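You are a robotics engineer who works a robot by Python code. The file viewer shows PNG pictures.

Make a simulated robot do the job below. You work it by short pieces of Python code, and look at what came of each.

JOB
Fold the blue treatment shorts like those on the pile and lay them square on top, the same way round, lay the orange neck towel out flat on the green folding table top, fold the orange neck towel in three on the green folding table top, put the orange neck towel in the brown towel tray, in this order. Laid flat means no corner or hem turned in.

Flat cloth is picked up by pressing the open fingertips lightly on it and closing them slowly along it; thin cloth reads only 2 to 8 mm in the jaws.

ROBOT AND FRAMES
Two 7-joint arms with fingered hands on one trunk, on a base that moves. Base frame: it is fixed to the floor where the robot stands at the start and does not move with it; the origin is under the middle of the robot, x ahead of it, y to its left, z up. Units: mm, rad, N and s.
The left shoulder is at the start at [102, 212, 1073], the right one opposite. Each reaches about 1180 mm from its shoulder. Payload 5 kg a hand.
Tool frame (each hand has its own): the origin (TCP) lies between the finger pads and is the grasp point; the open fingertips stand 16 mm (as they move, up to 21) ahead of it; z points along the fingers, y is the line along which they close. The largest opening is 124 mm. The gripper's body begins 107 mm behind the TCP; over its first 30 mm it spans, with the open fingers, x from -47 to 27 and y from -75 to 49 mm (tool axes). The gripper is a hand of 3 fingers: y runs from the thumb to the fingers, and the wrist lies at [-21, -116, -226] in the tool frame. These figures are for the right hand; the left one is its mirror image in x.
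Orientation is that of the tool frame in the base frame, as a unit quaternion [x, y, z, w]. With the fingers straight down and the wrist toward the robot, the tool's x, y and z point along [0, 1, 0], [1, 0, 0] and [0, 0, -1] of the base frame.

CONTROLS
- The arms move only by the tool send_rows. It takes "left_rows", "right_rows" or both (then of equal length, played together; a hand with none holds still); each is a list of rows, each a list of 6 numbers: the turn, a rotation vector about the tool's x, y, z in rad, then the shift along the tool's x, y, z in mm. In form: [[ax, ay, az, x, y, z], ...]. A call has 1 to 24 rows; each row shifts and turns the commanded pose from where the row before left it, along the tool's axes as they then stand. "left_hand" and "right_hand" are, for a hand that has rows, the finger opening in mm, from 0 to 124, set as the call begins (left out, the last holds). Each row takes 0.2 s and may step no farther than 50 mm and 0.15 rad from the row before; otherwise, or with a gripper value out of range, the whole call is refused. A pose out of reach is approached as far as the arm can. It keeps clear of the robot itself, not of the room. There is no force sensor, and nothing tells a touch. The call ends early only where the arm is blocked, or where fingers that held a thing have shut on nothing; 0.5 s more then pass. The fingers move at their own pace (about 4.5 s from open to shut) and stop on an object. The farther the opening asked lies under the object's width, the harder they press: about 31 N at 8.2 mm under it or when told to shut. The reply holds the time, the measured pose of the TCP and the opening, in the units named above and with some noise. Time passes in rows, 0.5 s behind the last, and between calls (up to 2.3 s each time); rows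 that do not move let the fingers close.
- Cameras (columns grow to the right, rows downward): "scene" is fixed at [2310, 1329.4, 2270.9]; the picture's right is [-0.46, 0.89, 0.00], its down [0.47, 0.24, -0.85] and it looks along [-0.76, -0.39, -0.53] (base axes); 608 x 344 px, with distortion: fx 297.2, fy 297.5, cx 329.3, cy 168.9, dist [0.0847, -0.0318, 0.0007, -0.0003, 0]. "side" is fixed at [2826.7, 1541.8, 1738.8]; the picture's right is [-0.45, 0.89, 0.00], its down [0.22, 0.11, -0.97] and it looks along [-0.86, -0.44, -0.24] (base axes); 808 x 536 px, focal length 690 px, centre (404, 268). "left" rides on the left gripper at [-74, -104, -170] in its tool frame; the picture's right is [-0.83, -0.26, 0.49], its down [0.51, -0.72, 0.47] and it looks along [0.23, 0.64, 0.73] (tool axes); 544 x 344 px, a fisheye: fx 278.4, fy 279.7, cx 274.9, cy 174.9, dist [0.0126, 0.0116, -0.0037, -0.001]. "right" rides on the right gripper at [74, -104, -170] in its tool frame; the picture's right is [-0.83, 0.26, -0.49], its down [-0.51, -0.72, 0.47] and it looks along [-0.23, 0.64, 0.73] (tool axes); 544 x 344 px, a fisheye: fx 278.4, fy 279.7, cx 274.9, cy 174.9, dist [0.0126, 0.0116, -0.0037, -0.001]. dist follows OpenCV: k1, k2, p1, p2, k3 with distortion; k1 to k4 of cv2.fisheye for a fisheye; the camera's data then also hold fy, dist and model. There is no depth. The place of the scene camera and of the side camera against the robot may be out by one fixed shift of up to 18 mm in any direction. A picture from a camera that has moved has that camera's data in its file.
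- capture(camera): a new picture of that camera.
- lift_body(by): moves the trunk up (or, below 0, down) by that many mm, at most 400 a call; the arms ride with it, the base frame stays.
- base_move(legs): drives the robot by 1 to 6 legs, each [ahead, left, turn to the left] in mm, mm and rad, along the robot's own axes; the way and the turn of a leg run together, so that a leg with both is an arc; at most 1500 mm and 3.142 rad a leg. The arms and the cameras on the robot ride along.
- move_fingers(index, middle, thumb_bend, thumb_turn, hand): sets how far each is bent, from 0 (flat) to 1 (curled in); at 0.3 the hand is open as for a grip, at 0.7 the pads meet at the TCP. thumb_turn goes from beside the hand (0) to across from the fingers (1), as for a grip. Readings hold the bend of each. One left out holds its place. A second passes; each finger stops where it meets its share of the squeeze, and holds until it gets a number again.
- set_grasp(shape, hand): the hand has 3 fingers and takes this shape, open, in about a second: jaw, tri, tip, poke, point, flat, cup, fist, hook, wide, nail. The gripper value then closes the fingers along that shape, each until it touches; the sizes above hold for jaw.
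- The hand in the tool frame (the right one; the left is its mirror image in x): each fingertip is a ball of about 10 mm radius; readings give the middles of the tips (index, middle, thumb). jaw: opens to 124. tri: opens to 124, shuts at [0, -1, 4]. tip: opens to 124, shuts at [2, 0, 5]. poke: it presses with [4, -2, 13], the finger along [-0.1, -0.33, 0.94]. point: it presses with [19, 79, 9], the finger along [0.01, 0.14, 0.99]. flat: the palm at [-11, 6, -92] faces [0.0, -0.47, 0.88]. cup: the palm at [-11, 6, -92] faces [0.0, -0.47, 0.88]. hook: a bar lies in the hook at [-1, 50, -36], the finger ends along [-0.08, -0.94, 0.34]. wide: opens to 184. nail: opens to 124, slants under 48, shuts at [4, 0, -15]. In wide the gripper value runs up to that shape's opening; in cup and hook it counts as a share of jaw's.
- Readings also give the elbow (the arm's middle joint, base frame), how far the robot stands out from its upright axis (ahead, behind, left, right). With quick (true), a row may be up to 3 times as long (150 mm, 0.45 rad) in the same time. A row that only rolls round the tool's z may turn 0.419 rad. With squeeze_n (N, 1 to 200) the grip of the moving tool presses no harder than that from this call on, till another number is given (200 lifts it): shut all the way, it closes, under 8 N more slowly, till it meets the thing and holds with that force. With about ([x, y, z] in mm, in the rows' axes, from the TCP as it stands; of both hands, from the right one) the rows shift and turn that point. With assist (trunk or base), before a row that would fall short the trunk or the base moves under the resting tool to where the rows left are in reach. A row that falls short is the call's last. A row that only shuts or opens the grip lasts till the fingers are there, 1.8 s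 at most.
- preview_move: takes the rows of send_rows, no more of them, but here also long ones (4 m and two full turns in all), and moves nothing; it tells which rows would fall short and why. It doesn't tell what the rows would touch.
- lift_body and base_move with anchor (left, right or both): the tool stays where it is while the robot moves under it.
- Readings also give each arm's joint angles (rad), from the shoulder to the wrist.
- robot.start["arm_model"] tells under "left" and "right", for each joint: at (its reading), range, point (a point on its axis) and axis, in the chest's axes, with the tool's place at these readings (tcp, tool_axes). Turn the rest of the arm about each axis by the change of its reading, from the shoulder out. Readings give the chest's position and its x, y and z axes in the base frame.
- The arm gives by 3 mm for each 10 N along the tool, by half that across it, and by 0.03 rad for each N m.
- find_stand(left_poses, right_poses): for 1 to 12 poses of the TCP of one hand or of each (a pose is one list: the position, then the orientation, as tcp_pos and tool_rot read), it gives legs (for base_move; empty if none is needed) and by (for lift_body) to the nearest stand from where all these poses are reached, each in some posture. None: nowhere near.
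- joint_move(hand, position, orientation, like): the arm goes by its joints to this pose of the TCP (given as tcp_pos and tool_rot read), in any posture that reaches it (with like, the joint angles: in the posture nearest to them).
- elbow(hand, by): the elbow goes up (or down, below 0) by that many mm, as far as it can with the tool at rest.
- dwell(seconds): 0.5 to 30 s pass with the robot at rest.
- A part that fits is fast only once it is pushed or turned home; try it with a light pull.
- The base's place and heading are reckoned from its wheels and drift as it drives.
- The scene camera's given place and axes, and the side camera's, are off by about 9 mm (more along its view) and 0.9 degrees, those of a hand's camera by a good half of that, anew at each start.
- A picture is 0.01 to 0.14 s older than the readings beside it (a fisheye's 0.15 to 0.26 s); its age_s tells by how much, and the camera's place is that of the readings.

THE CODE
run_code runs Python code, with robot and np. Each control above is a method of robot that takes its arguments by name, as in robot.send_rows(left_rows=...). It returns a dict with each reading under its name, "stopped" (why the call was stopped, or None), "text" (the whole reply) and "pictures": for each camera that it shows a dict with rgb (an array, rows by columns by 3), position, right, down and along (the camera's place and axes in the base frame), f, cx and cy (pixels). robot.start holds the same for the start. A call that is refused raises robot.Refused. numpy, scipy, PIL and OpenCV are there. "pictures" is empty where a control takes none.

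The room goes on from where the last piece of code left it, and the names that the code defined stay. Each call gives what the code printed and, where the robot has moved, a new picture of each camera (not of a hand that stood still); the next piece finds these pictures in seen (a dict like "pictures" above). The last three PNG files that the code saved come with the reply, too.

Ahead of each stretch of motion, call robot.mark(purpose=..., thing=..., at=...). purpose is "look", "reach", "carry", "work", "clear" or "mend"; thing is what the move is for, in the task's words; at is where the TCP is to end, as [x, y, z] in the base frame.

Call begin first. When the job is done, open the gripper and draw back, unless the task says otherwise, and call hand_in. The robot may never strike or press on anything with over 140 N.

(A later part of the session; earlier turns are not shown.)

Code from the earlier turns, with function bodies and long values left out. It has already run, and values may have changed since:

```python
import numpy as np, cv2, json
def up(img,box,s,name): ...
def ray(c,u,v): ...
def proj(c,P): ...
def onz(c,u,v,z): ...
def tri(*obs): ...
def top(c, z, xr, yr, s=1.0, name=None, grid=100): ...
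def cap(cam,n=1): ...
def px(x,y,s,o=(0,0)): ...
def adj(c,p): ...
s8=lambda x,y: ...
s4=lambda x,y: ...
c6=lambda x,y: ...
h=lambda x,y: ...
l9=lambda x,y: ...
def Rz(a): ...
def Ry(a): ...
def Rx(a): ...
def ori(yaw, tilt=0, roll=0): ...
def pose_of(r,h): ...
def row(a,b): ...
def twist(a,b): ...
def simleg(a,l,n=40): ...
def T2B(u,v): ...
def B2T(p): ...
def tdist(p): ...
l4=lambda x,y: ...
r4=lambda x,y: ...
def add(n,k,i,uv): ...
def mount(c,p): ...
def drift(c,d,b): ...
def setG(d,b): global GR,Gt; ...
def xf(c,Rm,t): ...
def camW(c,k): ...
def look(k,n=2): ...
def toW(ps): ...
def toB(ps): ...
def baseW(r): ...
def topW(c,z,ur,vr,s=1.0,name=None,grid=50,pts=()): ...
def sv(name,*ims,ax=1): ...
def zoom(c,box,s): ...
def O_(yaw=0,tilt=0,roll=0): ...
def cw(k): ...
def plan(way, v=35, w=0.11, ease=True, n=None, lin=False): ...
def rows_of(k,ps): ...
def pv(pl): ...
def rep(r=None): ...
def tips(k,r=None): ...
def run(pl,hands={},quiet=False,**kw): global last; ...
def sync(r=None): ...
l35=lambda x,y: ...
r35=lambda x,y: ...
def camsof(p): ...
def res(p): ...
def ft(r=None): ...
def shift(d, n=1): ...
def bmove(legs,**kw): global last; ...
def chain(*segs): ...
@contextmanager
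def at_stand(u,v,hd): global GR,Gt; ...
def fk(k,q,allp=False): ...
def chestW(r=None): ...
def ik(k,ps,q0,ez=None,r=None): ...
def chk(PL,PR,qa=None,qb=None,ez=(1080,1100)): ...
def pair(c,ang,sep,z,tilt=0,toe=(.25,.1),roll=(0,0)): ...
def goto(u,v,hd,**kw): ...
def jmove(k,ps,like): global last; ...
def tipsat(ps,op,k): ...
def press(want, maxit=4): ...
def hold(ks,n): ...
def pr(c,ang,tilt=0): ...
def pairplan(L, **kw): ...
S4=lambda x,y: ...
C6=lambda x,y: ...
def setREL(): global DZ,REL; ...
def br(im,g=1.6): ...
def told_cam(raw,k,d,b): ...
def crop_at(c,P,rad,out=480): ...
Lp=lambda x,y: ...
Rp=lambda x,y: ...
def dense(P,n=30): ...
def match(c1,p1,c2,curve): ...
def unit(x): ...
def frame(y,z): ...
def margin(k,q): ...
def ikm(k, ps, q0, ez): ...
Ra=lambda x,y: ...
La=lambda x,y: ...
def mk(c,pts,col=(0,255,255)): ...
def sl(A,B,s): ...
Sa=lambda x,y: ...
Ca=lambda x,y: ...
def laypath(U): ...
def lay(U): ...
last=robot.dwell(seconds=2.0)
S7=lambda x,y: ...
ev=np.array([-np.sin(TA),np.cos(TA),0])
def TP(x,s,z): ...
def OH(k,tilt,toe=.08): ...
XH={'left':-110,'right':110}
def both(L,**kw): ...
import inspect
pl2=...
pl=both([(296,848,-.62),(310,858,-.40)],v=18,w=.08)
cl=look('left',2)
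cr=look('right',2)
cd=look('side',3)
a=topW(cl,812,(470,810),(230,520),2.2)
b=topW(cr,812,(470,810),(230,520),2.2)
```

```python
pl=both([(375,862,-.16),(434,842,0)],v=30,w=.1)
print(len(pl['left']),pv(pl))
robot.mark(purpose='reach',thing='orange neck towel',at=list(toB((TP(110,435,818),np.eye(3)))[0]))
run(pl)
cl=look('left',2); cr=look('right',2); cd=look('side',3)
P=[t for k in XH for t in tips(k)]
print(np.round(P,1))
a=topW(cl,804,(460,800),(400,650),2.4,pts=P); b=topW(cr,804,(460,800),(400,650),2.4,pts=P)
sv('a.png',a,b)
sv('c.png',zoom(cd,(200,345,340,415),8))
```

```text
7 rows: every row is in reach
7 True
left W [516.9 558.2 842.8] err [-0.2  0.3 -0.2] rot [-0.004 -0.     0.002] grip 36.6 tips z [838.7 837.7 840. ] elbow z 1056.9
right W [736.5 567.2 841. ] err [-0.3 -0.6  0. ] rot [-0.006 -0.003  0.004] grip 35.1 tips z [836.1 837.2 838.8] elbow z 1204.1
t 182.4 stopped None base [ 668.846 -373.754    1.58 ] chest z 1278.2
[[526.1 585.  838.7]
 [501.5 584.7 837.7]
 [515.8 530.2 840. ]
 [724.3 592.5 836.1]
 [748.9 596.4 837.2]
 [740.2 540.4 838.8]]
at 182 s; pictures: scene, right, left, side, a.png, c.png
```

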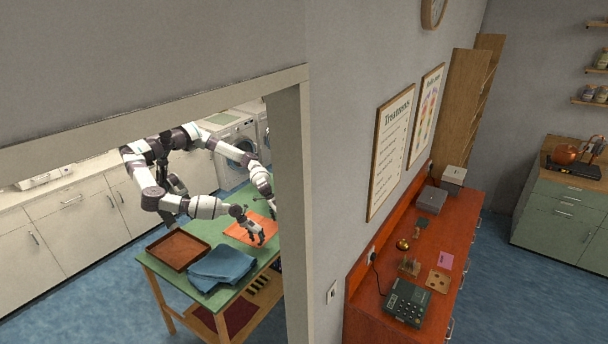

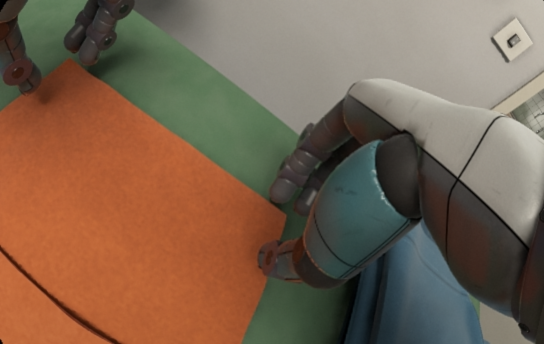

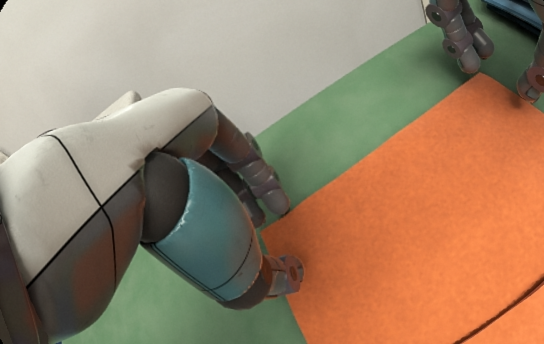

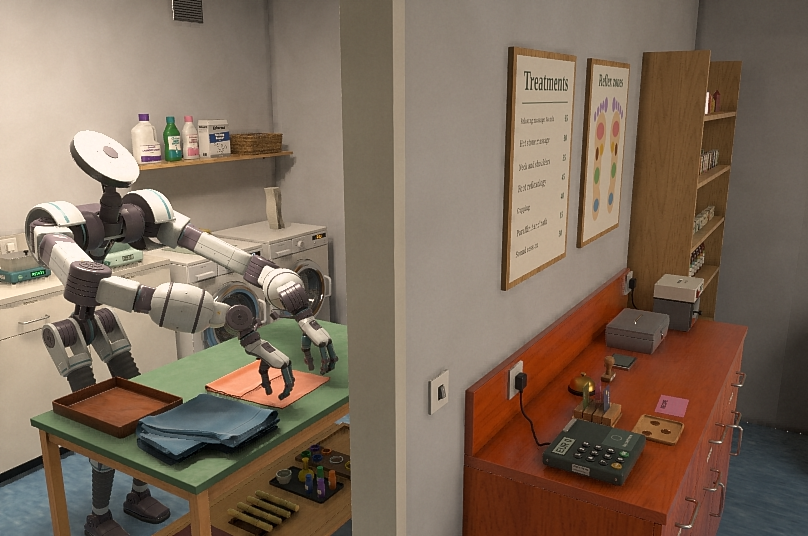

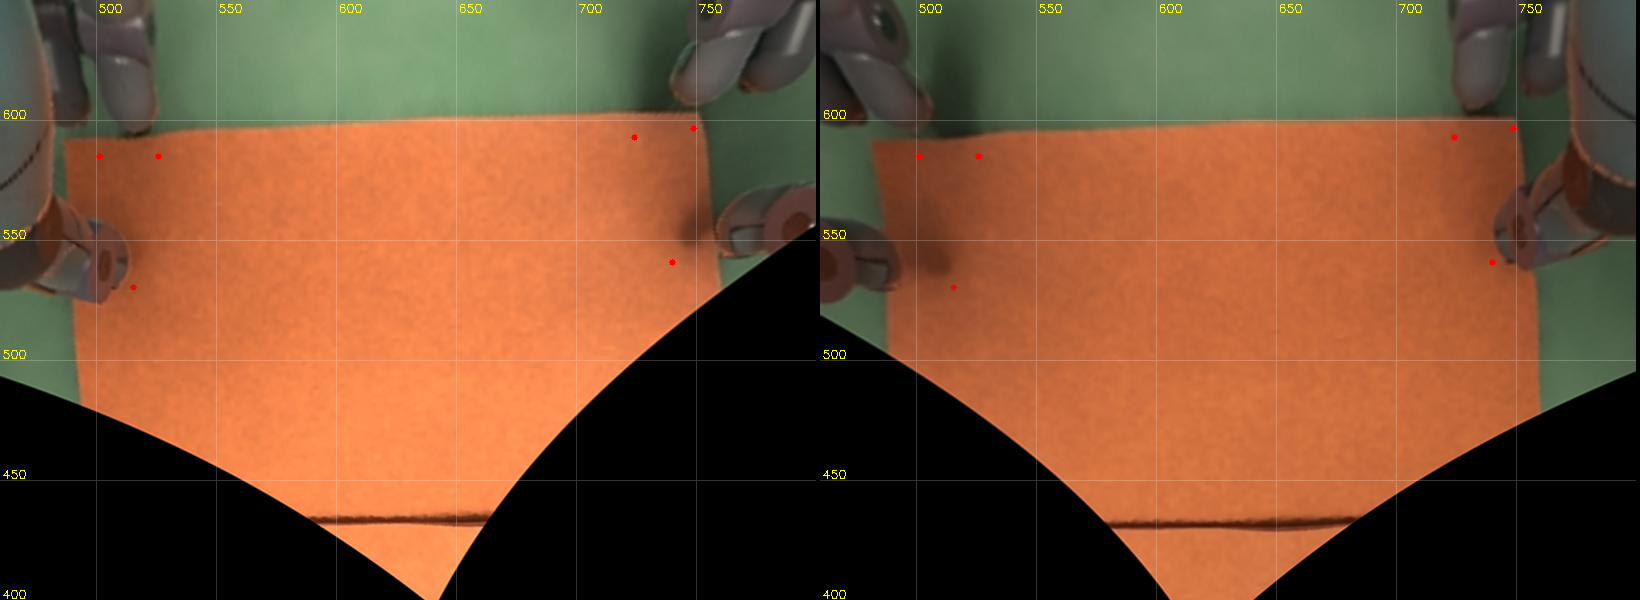

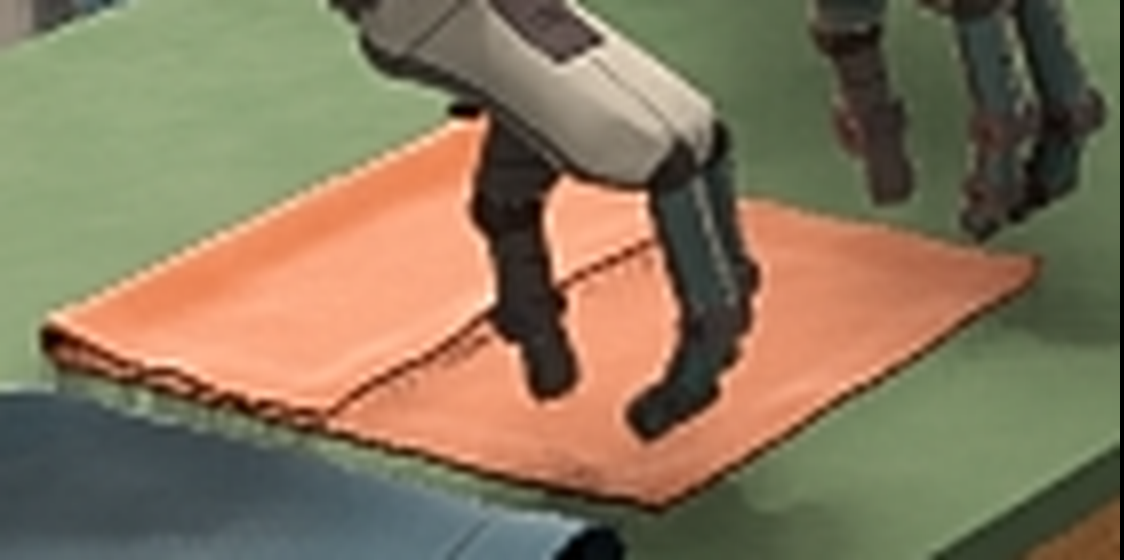

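```python
XH={'left':-114,'right':105}
pl=both([(435,818,0)],v=10,n=4)
run(pl,quiet=True)
press({'left':4,'right':4})
pl=chain(lambda:shift({k:-12*ev for k in XH},6),lambda:hold(list(XH),3))
run(pl,{'left':0,'right':0}); ft()
robot.mark(purpose='work',thing='orange neck towel',at=list(toB((TP(105,218,838),np.eye(3)))[0]))
pl=both([(421,828,.03),(410,858,.15)],v=14)
run(pl)
cl=look('left',2); cr=look('right',2); cd=look('side',3)
sv('a.png',zoom(cl,(200,0,544,344),2),zoom(cr,(0,0,344,344),2))
sv('c.png',zoom(cd,(200,345,340,415),8))
```

```text
left W [513.3 558.9 816.5] err [0.3 0.2 3.8] rot [0.002 0.    0.004] grip 33.3 tips z [811.3 811.8 812.1] elbow z 1050.0
right W [732.3 567.5 814.5] err [ 0.5 -1.   4. ] rot [ 0.    -0.002  0.002] grip 32.6 tips z [809.7 810.8 810.2] elbow z 1189.1
t 185.6 stopped None base [ 668.846 -373.754    1.58 ] chest z 1278.3
left [[-8.4, 26.6, 5.3], [16.1, 27.8, 4.8], [0.4, -27.4, 4.3]] [0.59, 0.59, 0.59, 1.0]
right [[9.0, 26.8, 4.8], [-16.0, 27.4, 3.7], [0.2, -28.2, 4.3]] [0.59, 0.59, 0.6, 1.0]
left W [513.8 547.4 818. ] err [0.2 0.8 5.3] rot [ 0.004 -0.002  0.004] grip 0.0 tips z [811.6 813.6 813.2] elbow z 1047.1
right W [733.6 555.7 814.9] err [ 1.3 -0.8  4.4] rot [ 0.    -0.002  0.002] grip 0.0 tips z [808.8 811.  810.9] elbow z 1190.2
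t 187.8 stopped None base [ 668.854 -373.853    1.579] chest z 1278.2
left [[-9.2, 5.0, 6.4], [15.6, 2.6, 4.4], [-0.3, -12.4, 4.7]] [0.69, 0.71, 0.7, 1.0]
right [[10.1, 8.8, 6.1], [-15.9, 5.3, 3.9], [0.8, -10.3, 4.0]] [0.69, 0.71, 0.7, 1.0]
left W [514.2 534.4 858.6] err [ 0.1  0.7 -0.4] rot [-0.002  0.001 -0.   ] grip 0.0 tips z [852.9 854.8 852.1] elbow z 1043.1
right W [732.9 543.1 856.8] err [-0.  -0.5 -0.2] rot [-0.003 -0.001  0.   ] grip 0.0 tips z [851.9 853.9 851.6] elbow z 1205.0
t 189.7 stopped None base [ 668.846 -373.754    1.58 ] chest z 1277.2
at 190 s; pictures: scene, right, left, side, a.png, c.png
```

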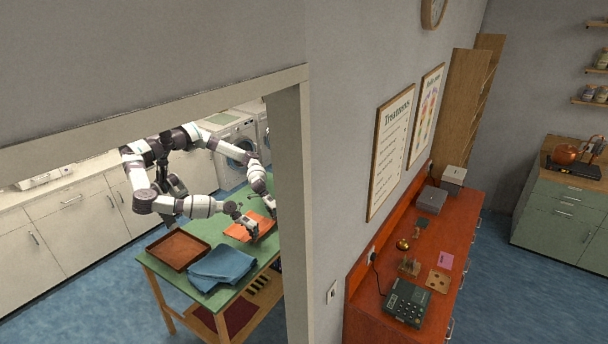

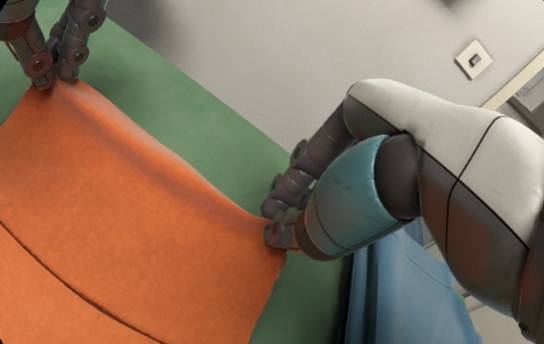

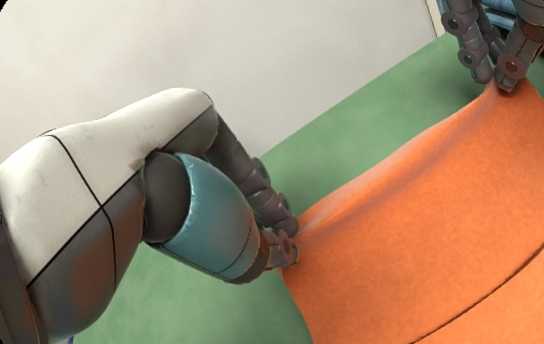

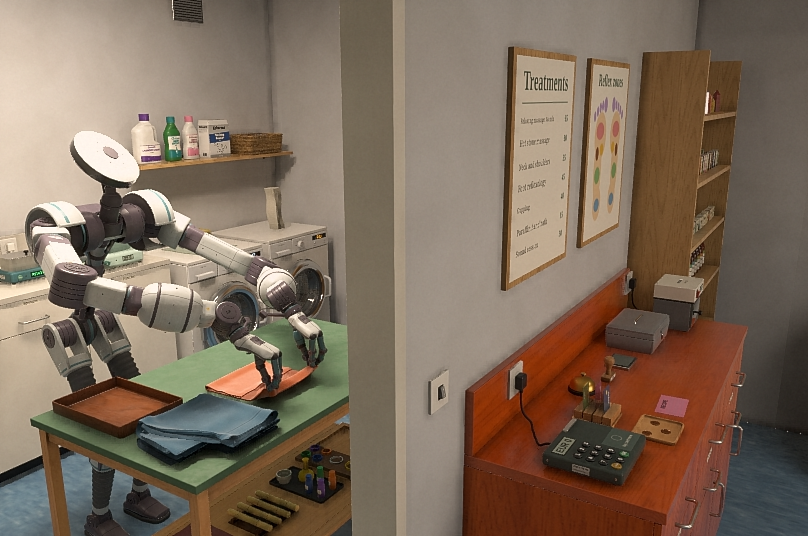

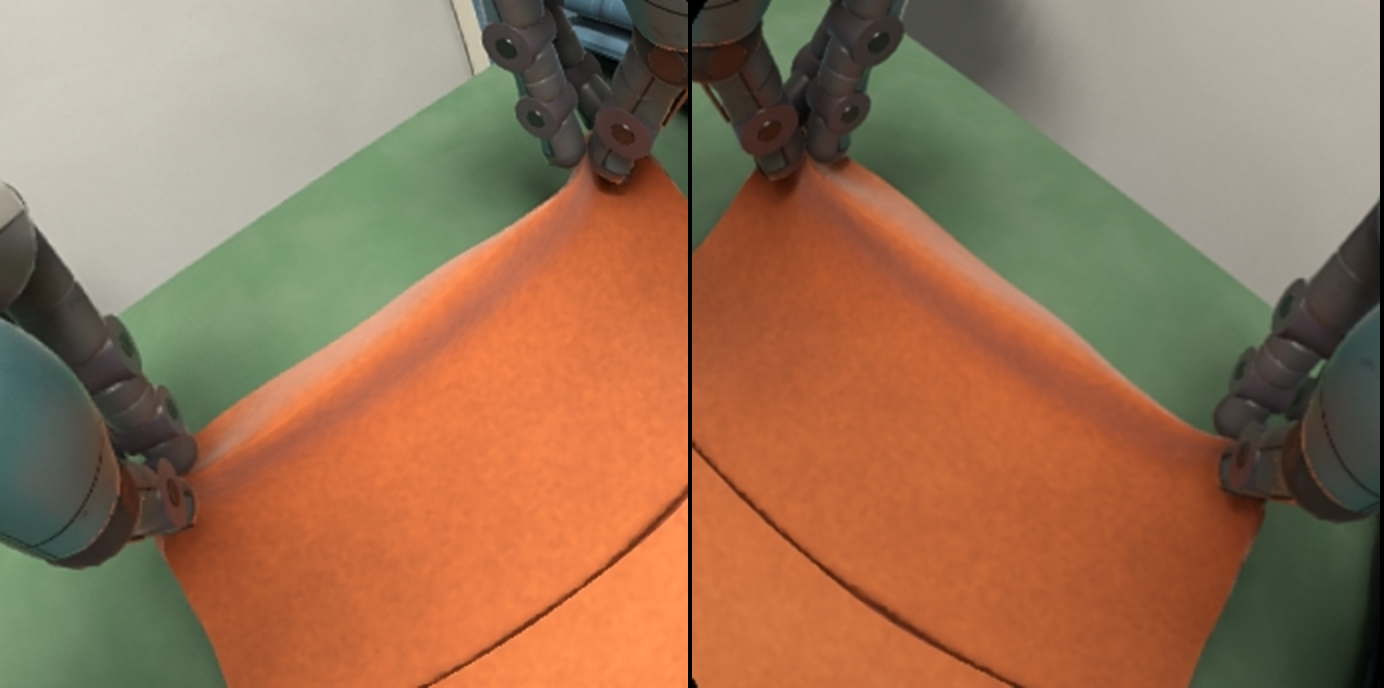

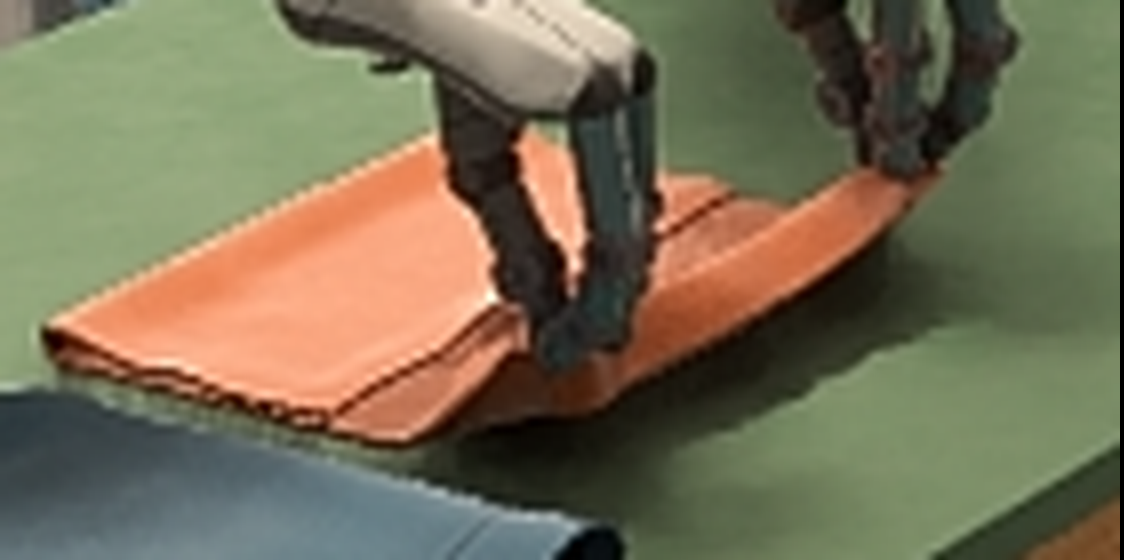

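```python
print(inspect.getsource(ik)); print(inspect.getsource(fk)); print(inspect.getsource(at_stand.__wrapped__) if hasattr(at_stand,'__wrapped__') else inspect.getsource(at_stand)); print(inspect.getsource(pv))
pl=both([(375,895,.33),(320,912,.5),(265,895,.62),(234,862,.7),(224,846,.72)],v=24,w=.1)
print(len(pl['left']),pv(pl))
print(last['text'])
```

```text
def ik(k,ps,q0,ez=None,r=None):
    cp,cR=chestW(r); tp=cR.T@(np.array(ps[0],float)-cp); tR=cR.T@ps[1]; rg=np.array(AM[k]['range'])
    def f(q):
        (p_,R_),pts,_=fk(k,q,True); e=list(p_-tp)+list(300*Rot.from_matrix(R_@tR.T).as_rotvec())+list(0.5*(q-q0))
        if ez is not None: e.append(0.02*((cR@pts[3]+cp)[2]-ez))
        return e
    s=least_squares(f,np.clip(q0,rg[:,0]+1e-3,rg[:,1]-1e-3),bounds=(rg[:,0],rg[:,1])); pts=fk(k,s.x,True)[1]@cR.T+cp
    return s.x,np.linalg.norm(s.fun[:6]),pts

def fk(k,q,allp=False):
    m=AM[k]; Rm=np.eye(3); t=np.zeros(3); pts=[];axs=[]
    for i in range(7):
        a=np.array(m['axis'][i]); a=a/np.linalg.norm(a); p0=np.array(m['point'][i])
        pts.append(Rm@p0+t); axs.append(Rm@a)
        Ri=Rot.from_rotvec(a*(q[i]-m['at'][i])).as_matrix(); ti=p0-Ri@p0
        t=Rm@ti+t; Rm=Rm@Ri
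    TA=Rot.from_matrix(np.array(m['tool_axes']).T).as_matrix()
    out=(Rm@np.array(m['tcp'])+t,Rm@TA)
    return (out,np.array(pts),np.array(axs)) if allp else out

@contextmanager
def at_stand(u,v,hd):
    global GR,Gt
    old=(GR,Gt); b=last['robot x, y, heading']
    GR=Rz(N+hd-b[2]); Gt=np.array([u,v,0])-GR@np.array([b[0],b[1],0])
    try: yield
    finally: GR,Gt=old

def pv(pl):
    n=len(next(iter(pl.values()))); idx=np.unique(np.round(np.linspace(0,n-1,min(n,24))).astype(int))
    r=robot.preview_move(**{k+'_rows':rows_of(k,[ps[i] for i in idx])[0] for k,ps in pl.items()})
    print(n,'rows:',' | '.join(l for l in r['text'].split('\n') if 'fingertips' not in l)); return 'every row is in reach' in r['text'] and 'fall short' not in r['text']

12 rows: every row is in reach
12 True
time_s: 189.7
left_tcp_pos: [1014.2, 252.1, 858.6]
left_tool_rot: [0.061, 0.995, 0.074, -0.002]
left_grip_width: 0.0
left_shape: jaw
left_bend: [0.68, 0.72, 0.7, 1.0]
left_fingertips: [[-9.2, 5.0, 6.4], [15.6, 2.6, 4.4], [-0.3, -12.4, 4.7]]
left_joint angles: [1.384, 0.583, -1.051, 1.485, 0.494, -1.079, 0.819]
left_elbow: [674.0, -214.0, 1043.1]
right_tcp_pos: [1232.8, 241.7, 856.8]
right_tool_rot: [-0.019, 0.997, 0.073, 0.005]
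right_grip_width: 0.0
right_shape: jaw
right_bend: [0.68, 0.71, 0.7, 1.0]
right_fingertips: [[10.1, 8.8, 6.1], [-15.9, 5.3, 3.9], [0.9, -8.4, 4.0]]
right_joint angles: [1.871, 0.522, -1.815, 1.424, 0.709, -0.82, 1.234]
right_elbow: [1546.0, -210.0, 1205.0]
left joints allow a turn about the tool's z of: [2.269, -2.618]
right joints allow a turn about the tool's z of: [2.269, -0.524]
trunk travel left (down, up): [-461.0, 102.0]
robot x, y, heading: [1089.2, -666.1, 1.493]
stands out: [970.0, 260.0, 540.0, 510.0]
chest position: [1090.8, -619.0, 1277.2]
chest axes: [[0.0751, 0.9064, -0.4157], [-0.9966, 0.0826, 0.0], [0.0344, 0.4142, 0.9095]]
at 190 s; pictures: scene, side
```

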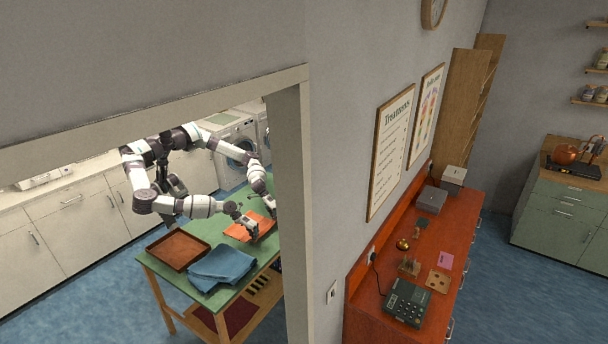

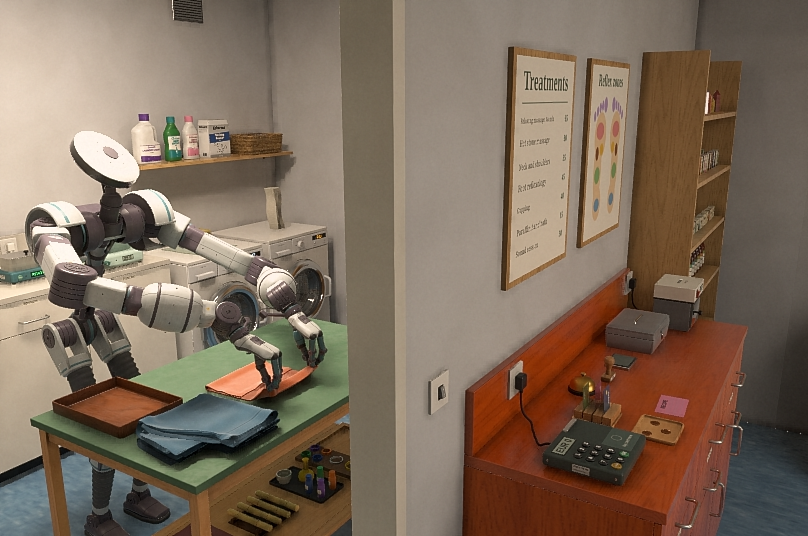

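```python
pl=both([(375,895,.33),(320,912,.5),(265,895,.62),(236,864,.69),(227,846,.70)],v=22,w=.1)
run(pl)
cl=look('left',2); cr=look('right',2); cd=look('side',3); cs=look('scene',3)
sv('a.png',zoom(cl,(200,0,544,344),2),zoom(cr,(0,0,344,344),2))
sv('c.png',zoom(cd,(195,335,315,415),8))
a=topW(cs,820,(450,820),(230,520),1.8); b=topW(cd,820,(450,820),(230,520),1.8)
sv('b.png',a,b)
```

```text
left W [522.7 351.3 847.2] err [0.3 0.4 0.2] rot [-0.006 -0.001 -0.001] grip 0.0 tips z [846.5 846.3 836.6] elbow z 965.1
right W [741.4 360.7 845.1] err [0.2 0.  0.1] rot [-0.    -0.001  0.002] grip 0.0 tips z [845.6 846.4 836.8] elbow z 1108.0
t 192.8 stopped None base [ 668.846 -373.754    1.58 ] chest z 1277.1
at 193 s; pictures: scene, right, left, side, a.png, c.png, b.png
```

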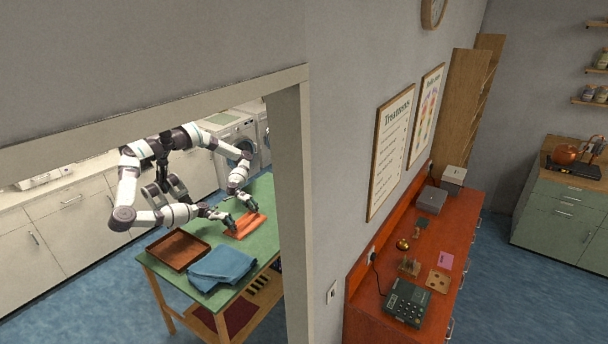

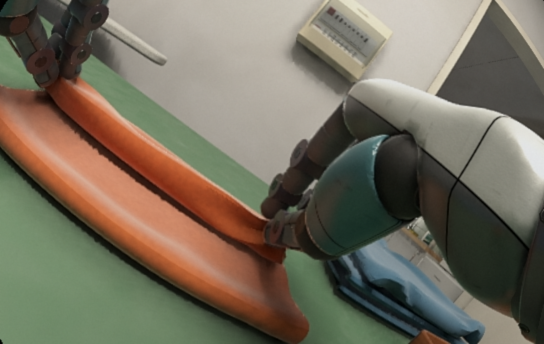

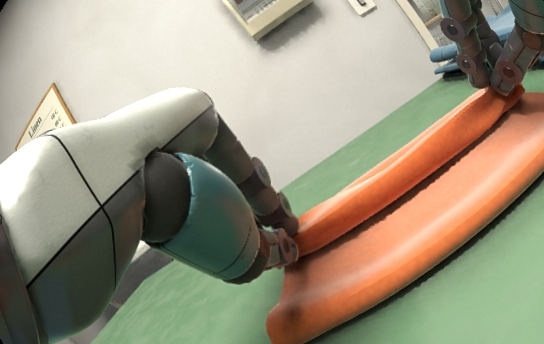

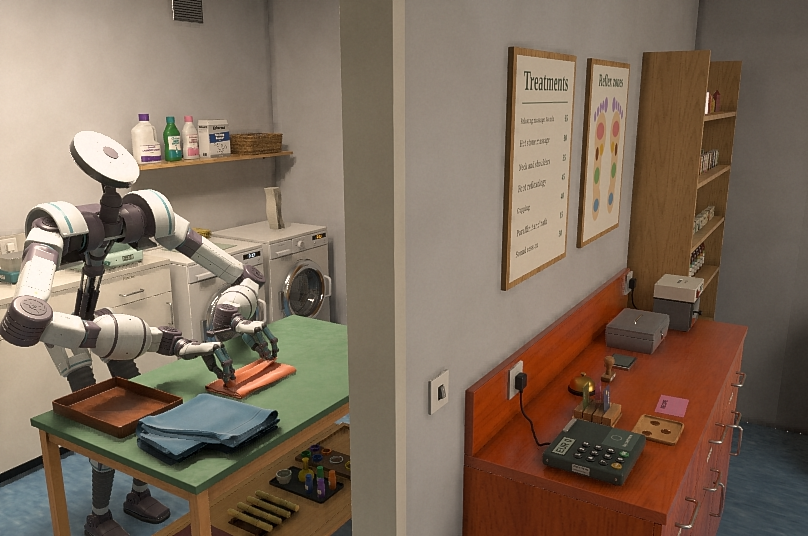

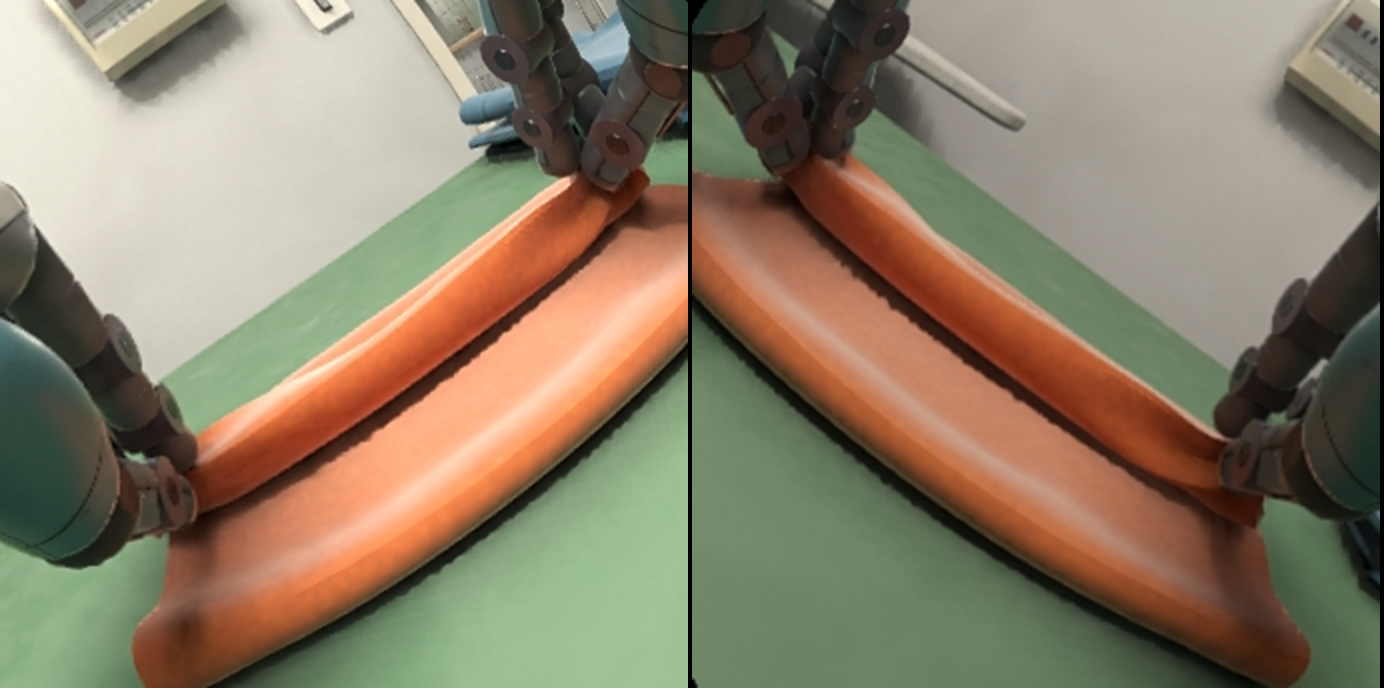

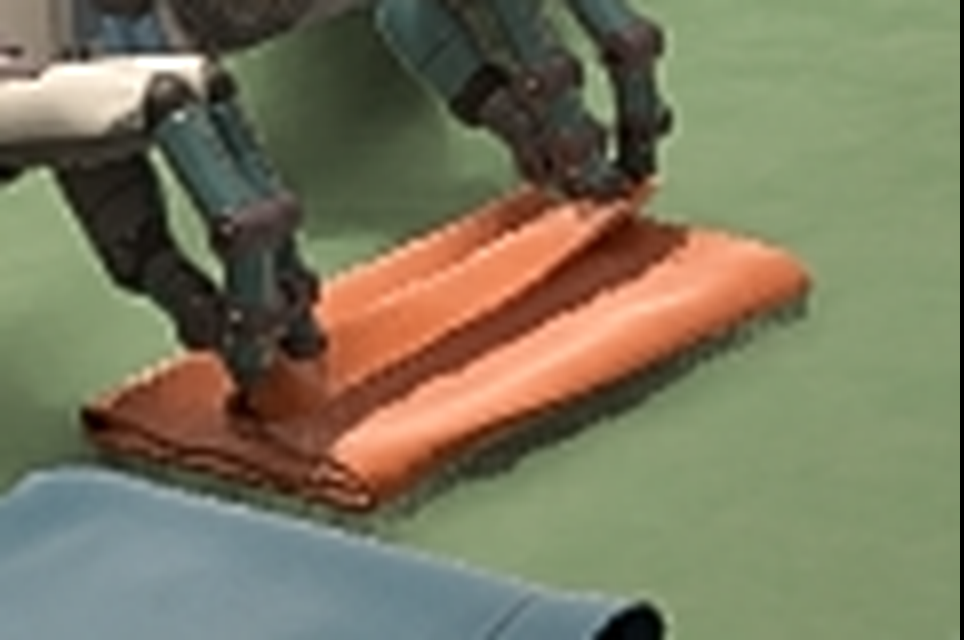

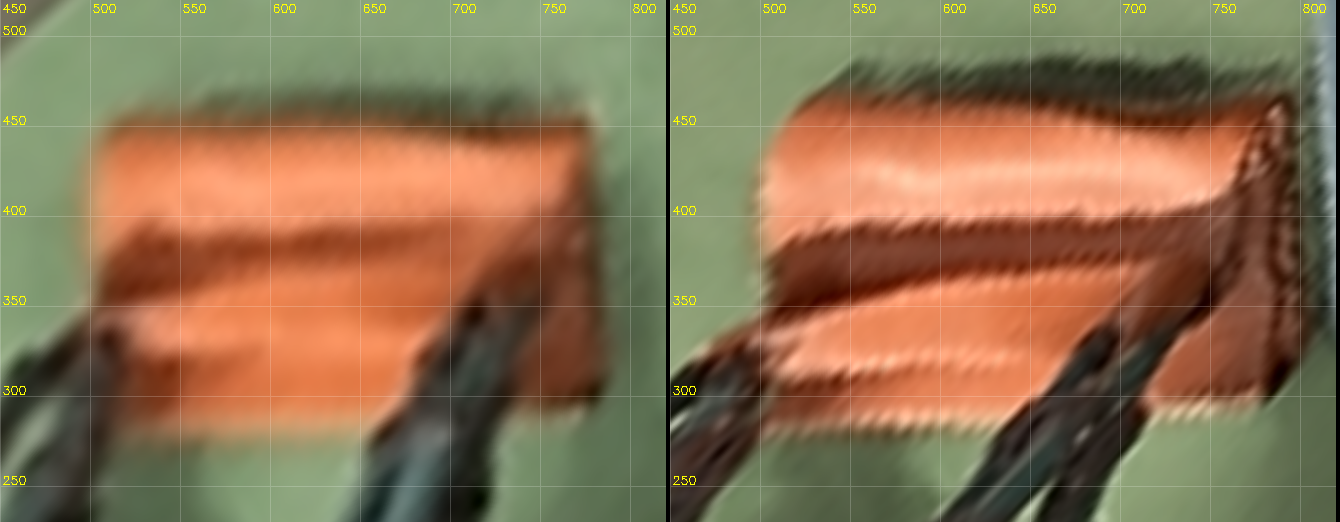

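```python
pl=both([(216,843,.66)],v=8,n=3)
run(pl,quiet=True)
robot.mark(purpose='clear',thing='orange neck towel',at=list(toB((TP(105,176,885),np.eye(3)))[0]))
pl=both([(212,847,.52)],n=6,ease=False)
run(pl,{'left':40,'right':40},quiet=True)
cd0=look('side',2)
pl=both([(190,856,.42),(176,885,.15)],v=16,w=.08)
print(pv(pl))
run(pl)
cl=look('left',2); cr=look('right',2); cd=look('side',3); cs=look('scene',3)
a=topW(cl,816,(470,810),(250,490),2.4); b=topW(cr,816,(470,810),(250,490),2.4)
sv('a.png',a,b)
sv('c.png',zoom(cd0,(195,335,315,415),6),zoom(cd,(195,335,315,415),6))
```

```text
7 rows: every row is in reach
True
left W [524.7 300.3 885.7] err [-0.   0.3 -0.3] rot [-0.002  0.001 -0.   ] grip 40.0 tips z [884.9 885.3 878.1] elbow z 1023.0
right W [743.4 309.2 884. ] err [-0.1 -0.6 -0. ] rot [-0.002  0.003  0.002] grip 41.8 tips z [883.  883.4 875.1] elbow z 1193.0
t 197.6 stopped None base [ 668.846 -373.754    1.58 ] chest z 1277.4
at 198 s; pictures: scene, right, left, side, a.png, c.png
```

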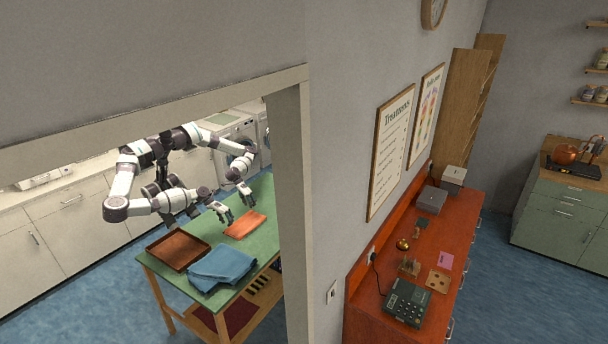

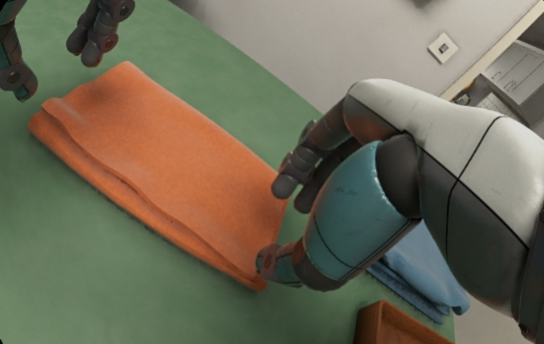

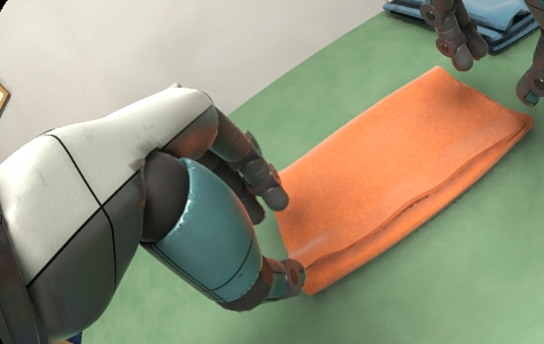

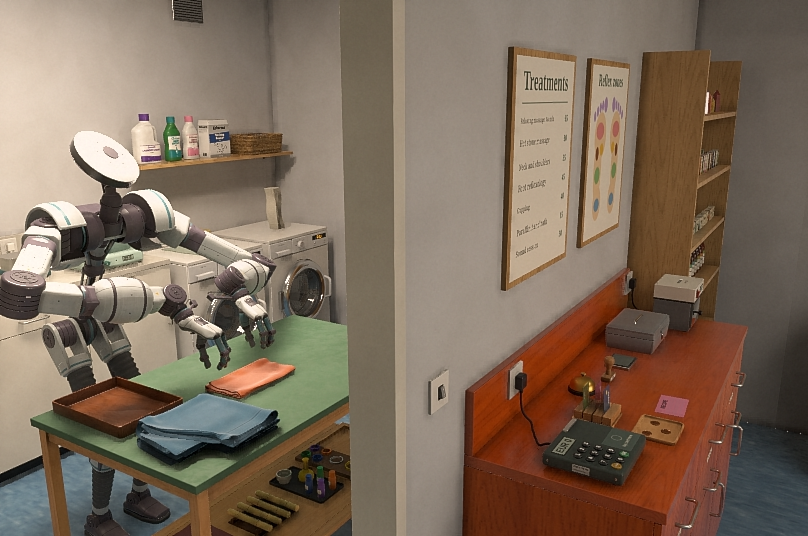

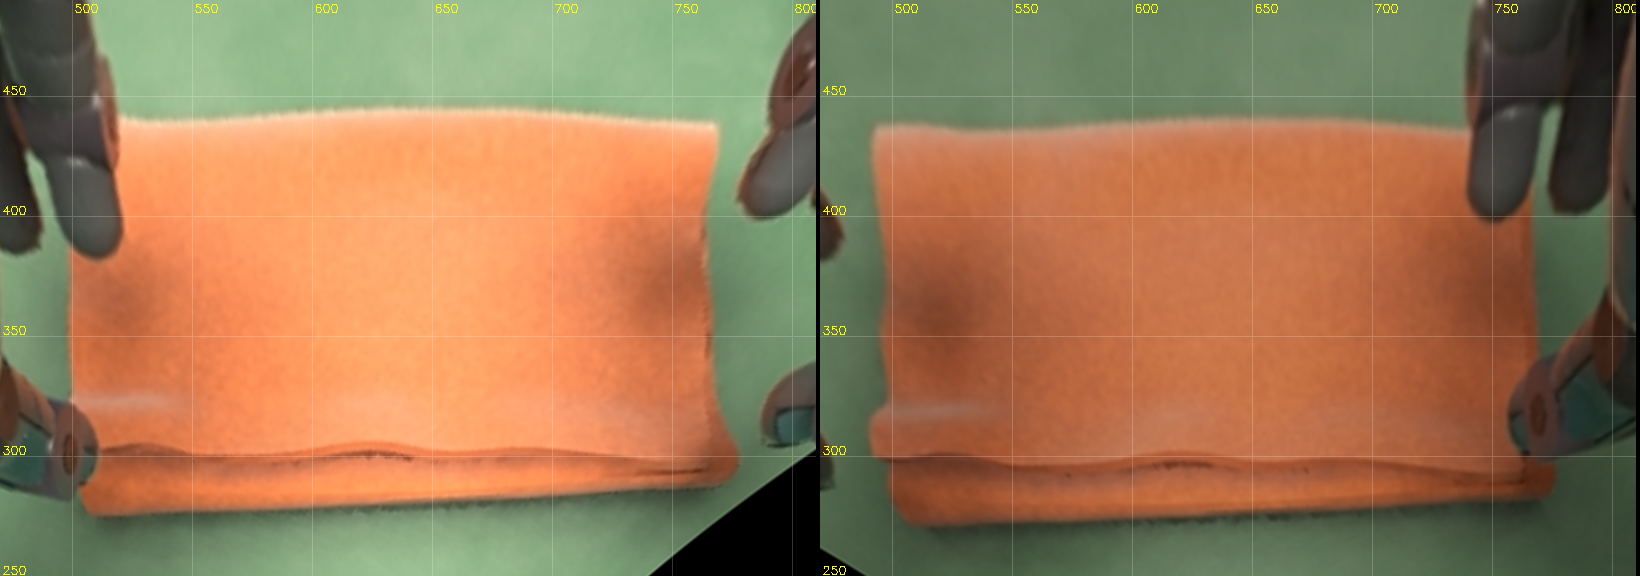

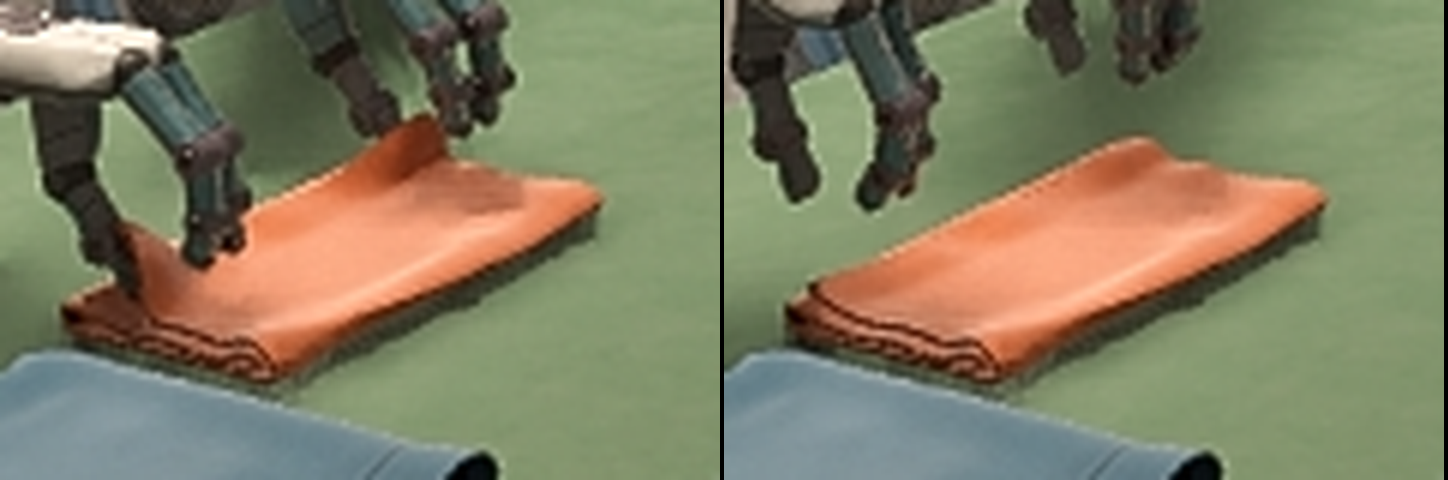

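```python
robot.mark(purpose='clear',thing='orange neck towel',at=list(toB((cw('right')[0],np.eye(3)))[0]))
r=robot.dwell(seconds=2.0)
cl=look('left',3); cr=look('right',3); cd=look('side',8); cs=look('scene',6)
sv('c.png',br(zoom(cd,(198,352,302,404),13),1.0))
sv('a.png',zoom(cl,(250,40,544,310),3),zoom(cr,(10,40,304,310),3))
a=topW(cs,838,(440,1220),(-30,720),1.0); b=topW(cd,838,(440,1220),(-30,720),1.0)
sv('b.png',a,b)
```

```text
at 200 s; pictures: scene, side, c.png, a.png, b.png
```

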